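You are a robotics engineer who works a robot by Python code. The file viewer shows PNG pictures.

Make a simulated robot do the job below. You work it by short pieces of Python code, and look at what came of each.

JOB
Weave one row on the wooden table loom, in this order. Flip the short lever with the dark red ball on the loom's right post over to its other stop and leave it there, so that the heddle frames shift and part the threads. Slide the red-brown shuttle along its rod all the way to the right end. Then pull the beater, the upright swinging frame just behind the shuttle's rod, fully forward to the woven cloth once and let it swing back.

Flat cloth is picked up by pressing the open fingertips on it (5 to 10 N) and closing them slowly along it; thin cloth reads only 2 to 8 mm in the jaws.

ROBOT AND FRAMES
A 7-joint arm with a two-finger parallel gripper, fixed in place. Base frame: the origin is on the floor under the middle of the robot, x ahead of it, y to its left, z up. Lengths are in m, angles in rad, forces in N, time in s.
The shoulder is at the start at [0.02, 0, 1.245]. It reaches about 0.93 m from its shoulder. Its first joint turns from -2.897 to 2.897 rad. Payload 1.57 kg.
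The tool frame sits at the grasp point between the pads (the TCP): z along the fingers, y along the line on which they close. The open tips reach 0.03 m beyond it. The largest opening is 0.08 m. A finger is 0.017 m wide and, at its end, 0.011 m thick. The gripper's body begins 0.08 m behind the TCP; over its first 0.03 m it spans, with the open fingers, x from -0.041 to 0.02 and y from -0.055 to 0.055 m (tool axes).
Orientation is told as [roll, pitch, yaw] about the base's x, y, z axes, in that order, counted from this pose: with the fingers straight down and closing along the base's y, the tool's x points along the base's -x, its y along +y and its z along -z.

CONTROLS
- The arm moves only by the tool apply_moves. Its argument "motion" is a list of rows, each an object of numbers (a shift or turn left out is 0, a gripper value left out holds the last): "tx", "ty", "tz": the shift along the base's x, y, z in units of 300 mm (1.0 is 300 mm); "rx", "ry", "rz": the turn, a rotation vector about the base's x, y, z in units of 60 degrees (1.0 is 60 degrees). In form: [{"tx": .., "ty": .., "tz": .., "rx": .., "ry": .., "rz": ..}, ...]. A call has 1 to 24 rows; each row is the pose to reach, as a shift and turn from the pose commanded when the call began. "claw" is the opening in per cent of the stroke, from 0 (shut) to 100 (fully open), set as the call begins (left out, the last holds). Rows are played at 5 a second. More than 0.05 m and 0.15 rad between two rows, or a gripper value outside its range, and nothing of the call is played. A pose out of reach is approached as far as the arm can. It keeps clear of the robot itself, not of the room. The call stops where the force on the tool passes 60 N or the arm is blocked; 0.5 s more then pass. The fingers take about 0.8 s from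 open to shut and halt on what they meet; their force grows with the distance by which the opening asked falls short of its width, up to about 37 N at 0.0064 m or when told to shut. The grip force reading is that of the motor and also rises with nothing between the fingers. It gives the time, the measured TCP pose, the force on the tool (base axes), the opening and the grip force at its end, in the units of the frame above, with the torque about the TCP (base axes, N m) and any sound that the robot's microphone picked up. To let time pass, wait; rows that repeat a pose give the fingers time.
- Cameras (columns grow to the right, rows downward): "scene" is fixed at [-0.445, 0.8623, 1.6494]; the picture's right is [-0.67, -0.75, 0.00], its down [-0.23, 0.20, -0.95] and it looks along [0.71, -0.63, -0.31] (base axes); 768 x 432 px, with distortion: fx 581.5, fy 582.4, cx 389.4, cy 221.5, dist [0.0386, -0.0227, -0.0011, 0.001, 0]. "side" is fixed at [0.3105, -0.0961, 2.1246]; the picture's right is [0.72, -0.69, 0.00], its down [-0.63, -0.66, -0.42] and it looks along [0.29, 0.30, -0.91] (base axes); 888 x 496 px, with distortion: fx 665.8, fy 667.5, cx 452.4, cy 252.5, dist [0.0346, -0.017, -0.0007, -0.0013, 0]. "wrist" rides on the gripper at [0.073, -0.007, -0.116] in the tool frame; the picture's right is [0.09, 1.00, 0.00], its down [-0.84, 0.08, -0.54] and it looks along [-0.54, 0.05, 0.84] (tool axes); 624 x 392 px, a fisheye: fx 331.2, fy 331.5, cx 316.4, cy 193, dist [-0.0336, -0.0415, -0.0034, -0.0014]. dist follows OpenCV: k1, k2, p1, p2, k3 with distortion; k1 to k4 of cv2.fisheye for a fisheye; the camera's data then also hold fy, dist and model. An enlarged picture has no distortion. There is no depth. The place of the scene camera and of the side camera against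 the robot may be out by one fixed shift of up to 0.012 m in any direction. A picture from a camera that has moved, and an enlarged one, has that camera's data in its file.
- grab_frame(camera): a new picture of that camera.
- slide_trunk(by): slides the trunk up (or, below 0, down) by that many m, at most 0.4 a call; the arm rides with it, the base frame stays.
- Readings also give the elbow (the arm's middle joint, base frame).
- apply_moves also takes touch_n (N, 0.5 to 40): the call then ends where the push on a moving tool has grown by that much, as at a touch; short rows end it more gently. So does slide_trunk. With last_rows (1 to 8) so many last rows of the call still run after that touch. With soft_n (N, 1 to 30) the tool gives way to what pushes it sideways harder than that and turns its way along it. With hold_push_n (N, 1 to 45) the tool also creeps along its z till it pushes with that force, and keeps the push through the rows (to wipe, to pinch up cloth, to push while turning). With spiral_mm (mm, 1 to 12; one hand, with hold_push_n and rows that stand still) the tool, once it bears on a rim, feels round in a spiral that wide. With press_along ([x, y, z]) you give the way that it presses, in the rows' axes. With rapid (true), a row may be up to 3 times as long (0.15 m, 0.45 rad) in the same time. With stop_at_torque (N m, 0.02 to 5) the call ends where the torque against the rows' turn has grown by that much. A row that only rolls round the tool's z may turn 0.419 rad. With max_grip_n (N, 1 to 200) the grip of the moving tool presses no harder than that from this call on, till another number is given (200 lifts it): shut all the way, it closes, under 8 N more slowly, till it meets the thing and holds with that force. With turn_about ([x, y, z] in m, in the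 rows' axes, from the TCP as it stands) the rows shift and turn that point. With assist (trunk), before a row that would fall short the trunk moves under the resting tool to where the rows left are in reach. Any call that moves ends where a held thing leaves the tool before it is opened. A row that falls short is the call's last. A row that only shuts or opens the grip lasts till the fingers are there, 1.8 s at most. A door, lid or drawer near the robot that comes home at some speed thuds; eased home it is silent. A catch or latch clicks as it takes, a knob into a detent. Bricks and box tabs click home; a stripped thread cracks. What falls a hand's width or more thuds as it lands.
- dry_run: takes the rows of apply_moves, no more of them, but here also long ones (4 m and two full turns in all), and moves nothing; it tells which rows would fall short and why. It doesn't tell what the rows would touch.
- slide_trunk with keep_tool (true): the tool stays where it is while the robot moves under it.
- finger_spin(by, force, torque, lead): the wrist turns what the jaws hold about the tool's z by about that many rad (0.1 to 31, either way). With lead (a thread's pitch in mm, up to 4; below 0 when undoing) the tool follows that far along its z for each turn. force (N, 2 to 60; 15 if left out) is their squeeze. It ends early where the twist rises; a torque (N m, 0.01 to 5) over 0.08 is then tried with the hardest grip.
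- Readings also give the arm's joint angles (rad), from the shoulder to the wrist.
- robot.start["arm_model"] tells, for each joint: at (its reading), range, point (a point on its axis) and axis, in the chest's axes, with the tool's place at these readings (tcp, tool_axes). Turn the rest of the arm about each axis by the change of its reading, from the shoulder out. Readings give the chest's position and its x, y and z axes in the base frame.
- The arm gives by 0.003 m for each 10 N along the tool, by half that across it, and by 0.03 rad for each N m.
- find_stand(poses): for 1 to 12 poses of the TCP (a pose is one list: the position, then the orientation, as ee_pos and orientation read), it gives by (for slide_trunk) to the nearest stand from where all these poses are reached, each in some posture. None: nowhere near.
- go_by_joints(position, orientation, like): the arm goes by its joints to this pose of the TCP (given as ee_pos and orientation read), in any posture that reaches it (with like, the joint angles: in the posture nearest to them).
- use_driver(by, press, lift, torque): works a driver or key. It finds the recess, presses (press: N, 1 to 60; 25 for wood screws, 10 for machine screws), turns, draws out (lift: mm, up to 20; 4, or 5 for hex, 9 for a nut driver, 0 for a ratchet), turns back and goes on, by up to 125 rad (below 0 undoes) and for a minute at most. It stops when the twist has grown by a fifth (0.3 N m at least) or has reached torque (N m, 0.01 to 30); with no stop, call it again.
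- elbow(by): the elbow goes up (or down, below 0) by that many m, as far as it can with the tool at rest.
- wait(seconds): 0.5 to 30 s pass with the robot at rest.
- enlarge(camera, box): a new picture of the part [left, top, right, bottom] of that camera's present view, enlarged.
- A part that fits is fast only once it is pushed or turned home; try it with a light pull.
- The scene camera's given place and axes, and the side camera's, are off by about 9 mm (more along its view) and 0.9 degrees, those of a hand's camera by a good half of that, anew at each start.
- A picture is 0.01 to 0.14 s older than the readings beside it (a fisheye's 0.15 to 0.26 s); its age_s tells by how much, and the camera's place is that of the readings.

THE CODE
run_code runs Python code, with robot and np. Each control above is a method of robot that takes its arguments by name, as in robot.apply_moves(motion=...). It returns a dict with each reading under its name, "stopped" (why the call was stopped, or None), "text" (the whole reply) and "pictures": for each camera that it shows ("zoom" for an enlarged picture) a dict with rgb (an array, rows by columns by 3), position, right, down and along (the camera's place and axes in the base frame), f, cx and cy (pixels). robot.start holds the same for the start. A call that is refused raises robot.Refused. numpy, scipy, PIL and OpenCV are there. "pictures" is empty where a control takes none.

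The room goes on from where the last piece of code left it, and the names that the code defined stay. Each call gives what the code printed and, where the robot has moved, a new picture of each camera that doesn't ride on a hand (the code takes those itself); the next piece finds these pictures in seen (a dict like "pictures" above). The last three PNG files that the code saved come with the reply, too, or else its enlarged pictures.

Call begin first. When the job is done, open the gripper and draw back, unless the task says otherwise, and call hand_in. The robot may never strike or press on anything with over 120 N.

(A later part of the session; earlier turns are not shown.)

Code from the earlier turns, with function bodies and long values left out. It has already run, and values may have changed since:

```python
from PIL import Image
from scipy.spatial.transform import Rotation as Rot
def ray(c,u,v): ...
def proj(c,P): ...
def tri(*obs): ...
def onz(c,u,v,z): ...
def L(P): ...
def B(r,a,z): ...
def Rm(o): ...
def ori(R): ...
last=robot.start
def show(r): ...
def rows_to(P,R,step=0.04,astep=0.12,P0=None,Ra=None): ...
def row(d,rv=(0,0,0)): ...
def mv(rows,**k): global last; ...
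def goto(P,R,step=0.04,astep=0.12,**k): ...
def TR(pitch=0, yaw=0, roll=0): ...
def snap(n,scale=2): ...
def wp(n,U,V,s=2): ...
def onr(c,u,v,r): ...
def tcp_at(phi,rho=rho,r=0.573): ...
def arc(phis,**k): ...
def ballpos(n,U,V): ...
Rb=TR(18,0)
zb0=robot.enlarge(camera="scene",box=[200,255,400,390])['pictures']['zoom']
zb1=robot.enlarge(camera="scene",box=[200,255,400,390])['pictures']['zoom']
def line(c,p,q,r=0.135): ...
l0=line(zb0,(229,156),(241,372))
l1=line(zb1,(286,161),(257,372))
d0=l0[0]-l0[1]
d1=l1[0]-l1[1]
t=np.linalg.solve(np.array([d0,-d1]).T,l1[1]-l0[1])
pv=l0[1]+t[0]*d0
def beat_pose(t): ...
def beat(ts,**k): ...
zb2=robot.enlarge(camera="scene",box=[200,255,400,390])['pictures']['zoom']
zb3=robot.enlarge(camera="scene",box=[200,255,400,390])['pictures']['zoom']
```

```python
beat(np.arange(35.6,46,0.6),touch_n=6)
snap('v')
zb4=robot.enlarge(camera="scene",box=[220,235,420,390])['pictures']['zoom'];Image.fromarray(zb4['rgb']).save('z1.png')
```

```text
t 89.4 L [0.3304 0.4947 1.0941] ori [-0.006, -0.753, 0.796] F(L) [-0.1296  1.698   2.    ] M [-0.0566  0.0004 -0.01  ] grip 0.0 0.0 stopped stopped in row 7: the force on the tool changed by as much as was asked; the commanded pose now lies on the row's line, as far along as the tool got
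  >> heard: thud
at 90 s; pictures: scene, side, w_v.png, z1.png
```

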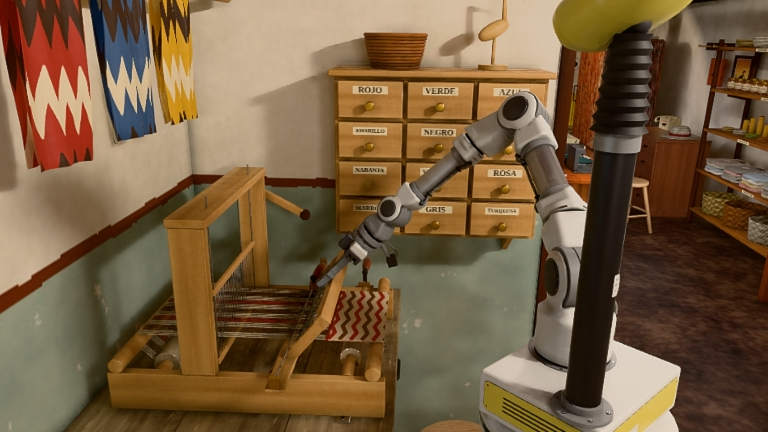

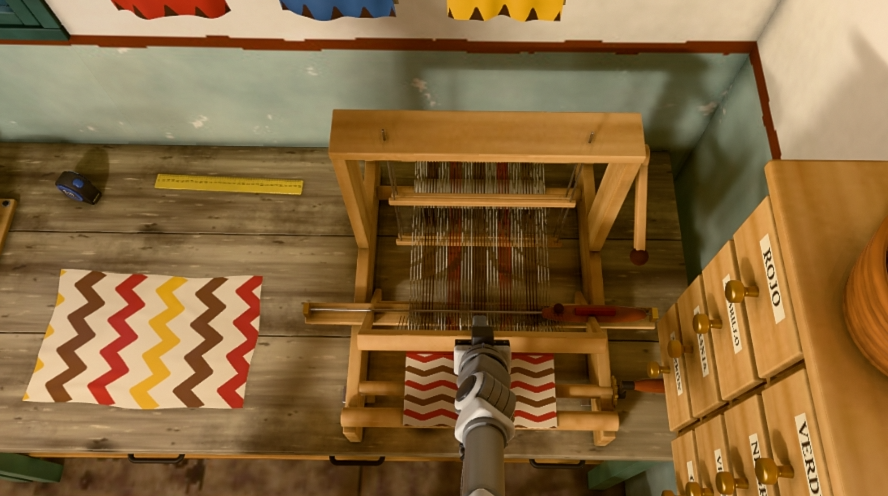

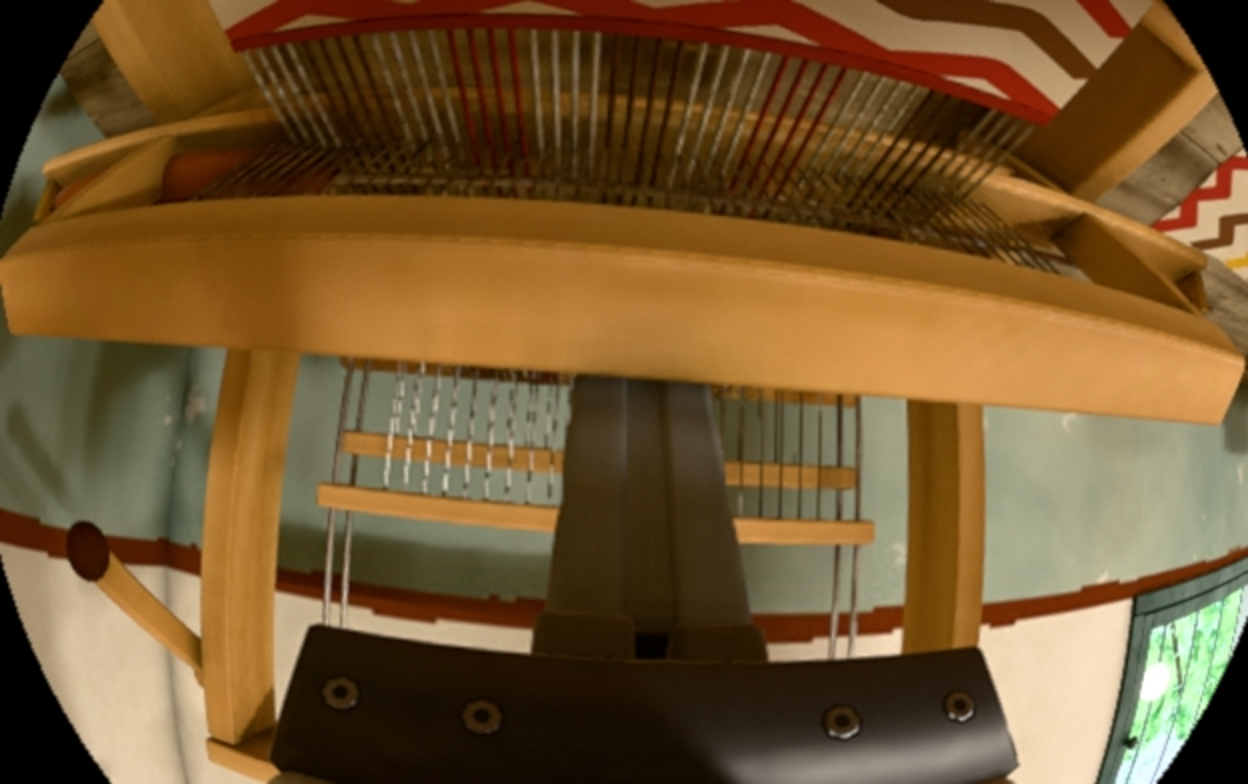

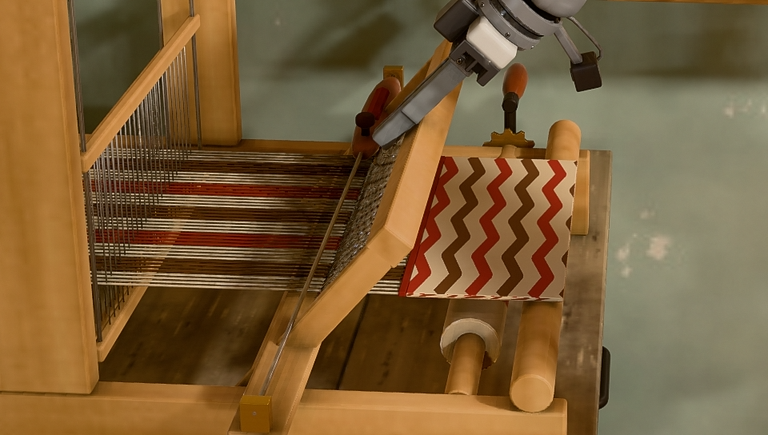

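```python
beat(list(np.arange(36,-1,-2.0))+[-2,-3.5],touch_n=10)
robot.wait(seconds=1.5)
snap('w')
zb5=robot.enlarge(camera="scene",box=[200,255,400,390])['pictures']['zoom'];Image.fromarray(zb5['rgb']).save('z1.png')
```

```text
t 97.1 L [0.3313 0.6581 1.128 ] ori [0.001, -0.32, 0.791] F(L) [-1.0572  0.5024 -0.9   ] M [-0.0425 -0.0138 -0.03  ] grip 0.0 0.9 stopped None
at 99 s; pictures: scene, side, w_w.png, z1.png
```

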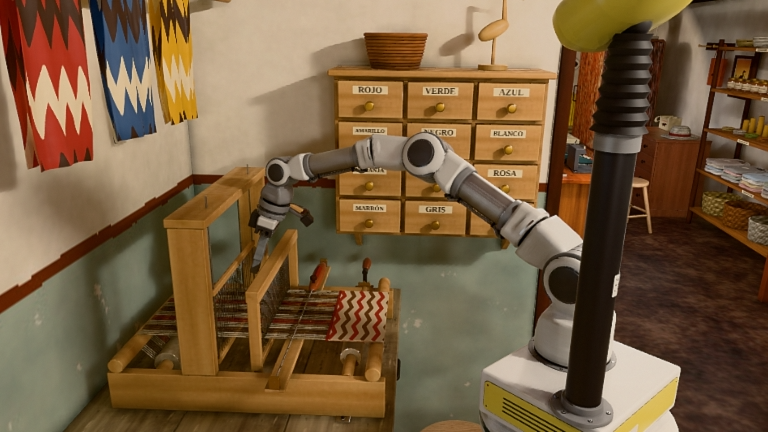

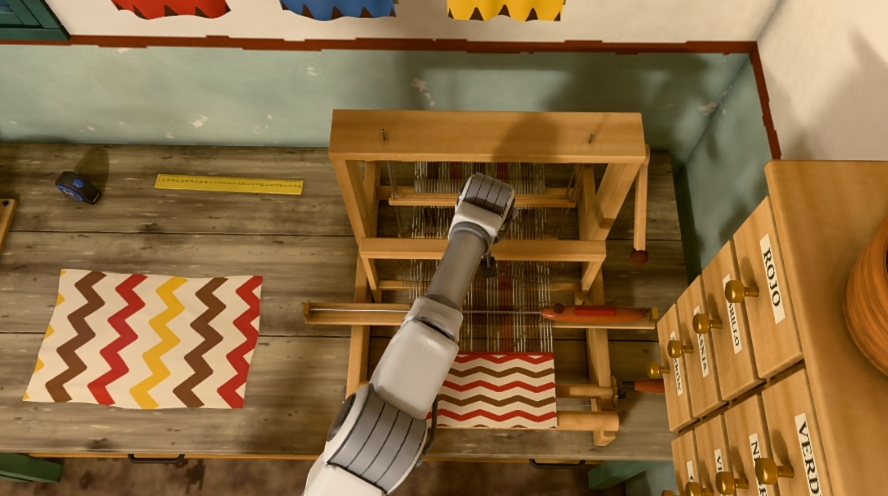

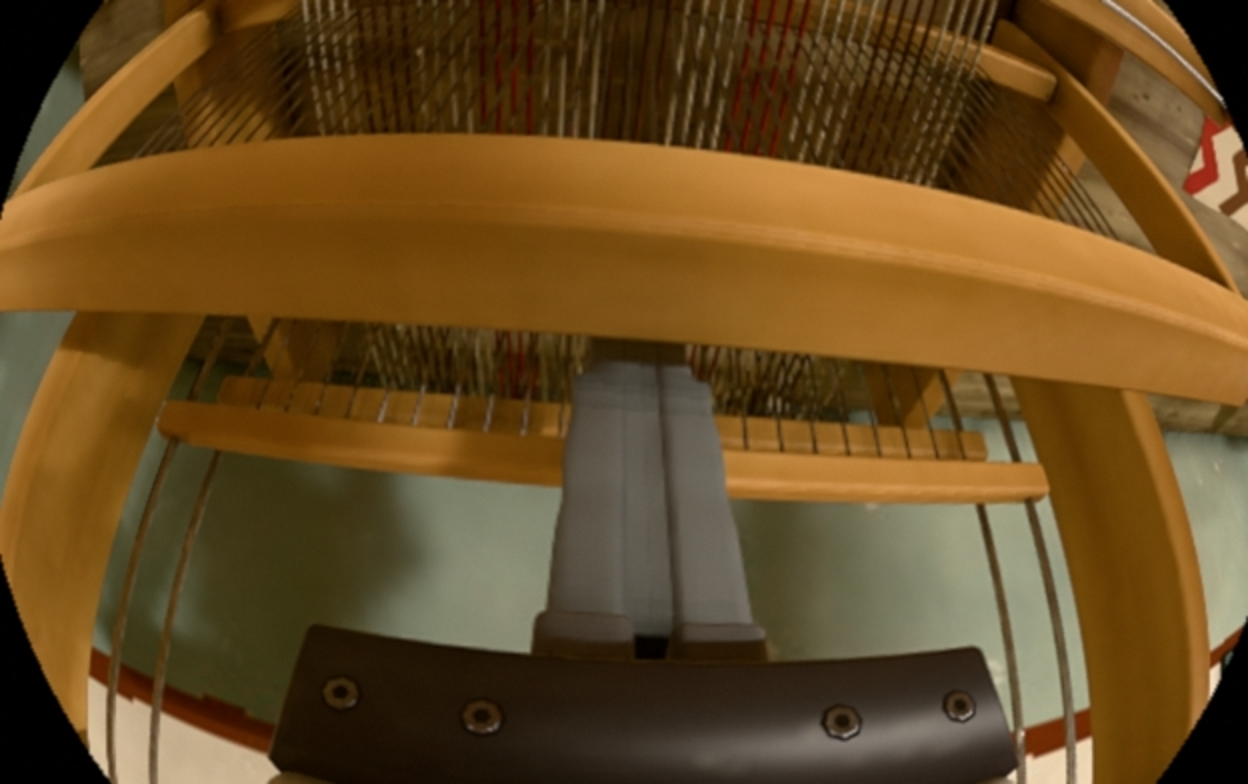

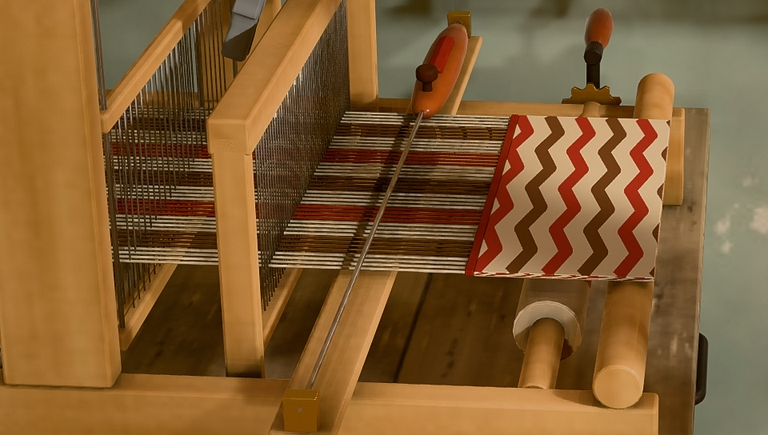

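```python
goto(B(0.33,0.645,1.19),Rb,step=0.01,touch_n=6)
goto(B(0.33,0.54,1.25),Rb,step=0.02)
goto(B(0.28,0.30,1.38),TR(10,0),step=0.035,claw=100)
show(robot.wait(seconds=3))
e1=robot.enlarge(camera="scene",box=[130,140,410,420])['pictures']['zoom'];Image.fromarray(e1['rgb']).save('e1.png')
e2=robot.enlarge(camera="side",box=[520,260,700,360])['pictures']['zoom'];Image.fromarray(e2['rgb']).save('e2.png')
e3=robot.enlarge(camera="scene",box=[190,140,400,330])['pictures']['zoom'];Image.fromarray(e3['rgb']).save('e3.png')
```

```text
t 102.2 L [0.3296 0.6453 1.19  ] ori [0.0, -0.314, 0.794] F(L) [ 0.4925 -0.357  -0.5   ] M [-0.014   0.0142 -0.04  ] grip 0.0 0.9 stopped None
t 104.1 L [0.3294 0.5401 1.252 ] ori [0.0, -0.315, 0.794] F(L) [-0.4243  0.003  -0.8   ] M [-0.007   0.0071  0.02  ] grip 0.0 0.4 stopped None
t 106.2 L [0.2796 0.2992 1.3771] ori [0.003, -0.181, 0.789] F(L) [-0.629   1.0651 -0.8   ] M [0.0215 0.0352 0.    ] grip 0.08 0.1 stopped None
t 109.2 L [0.2798 0.2994 1.3769] ori [0.004, -0.176, 0.787] F(L) [ 1.3489  0.7684 -0.1   ] M [-0.0566  0.0004 -0.02  ] grip 0.08 0.1 stopped None
at 109 s; pictures: scene, side, e1.png, e2.png, e3.png
```

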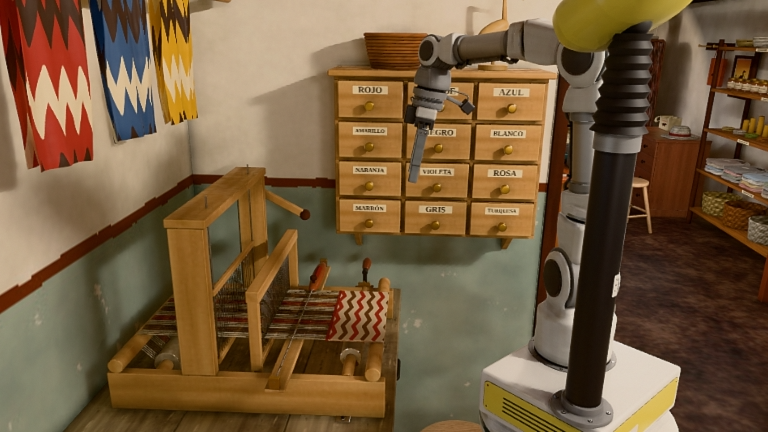

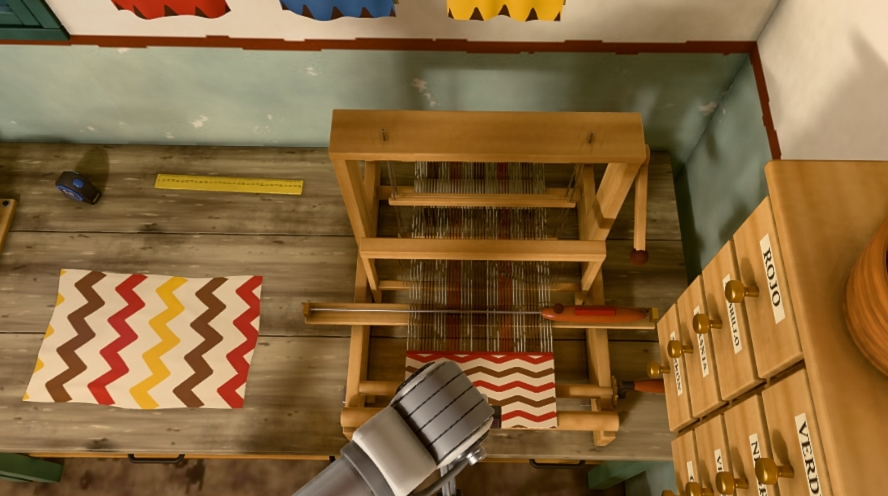

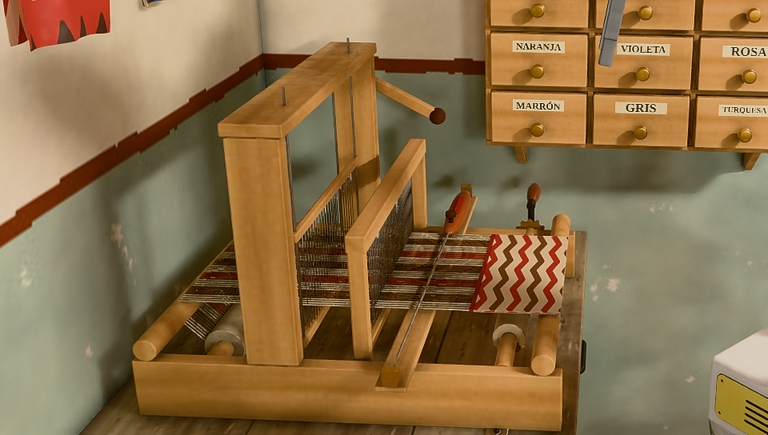

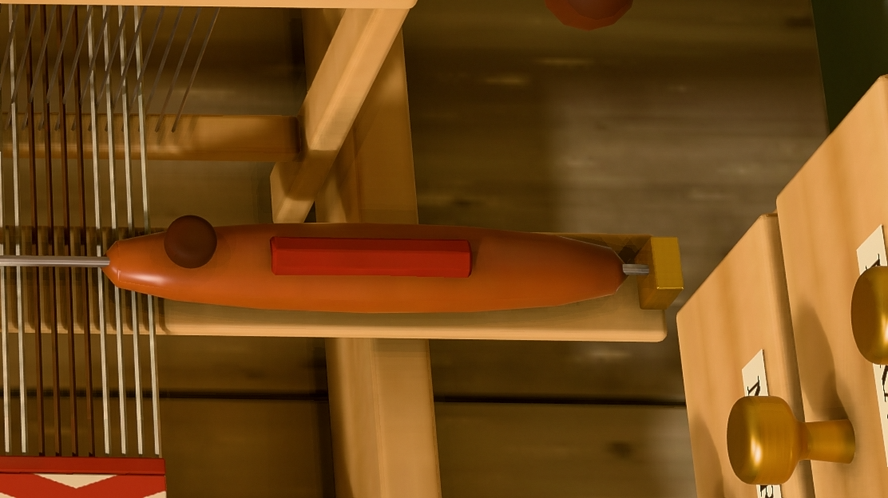

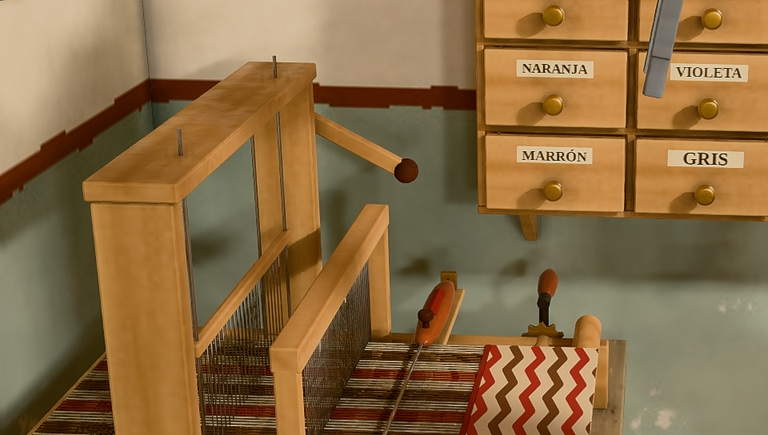

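Request:
hand_in()

```text
Handed in.
```

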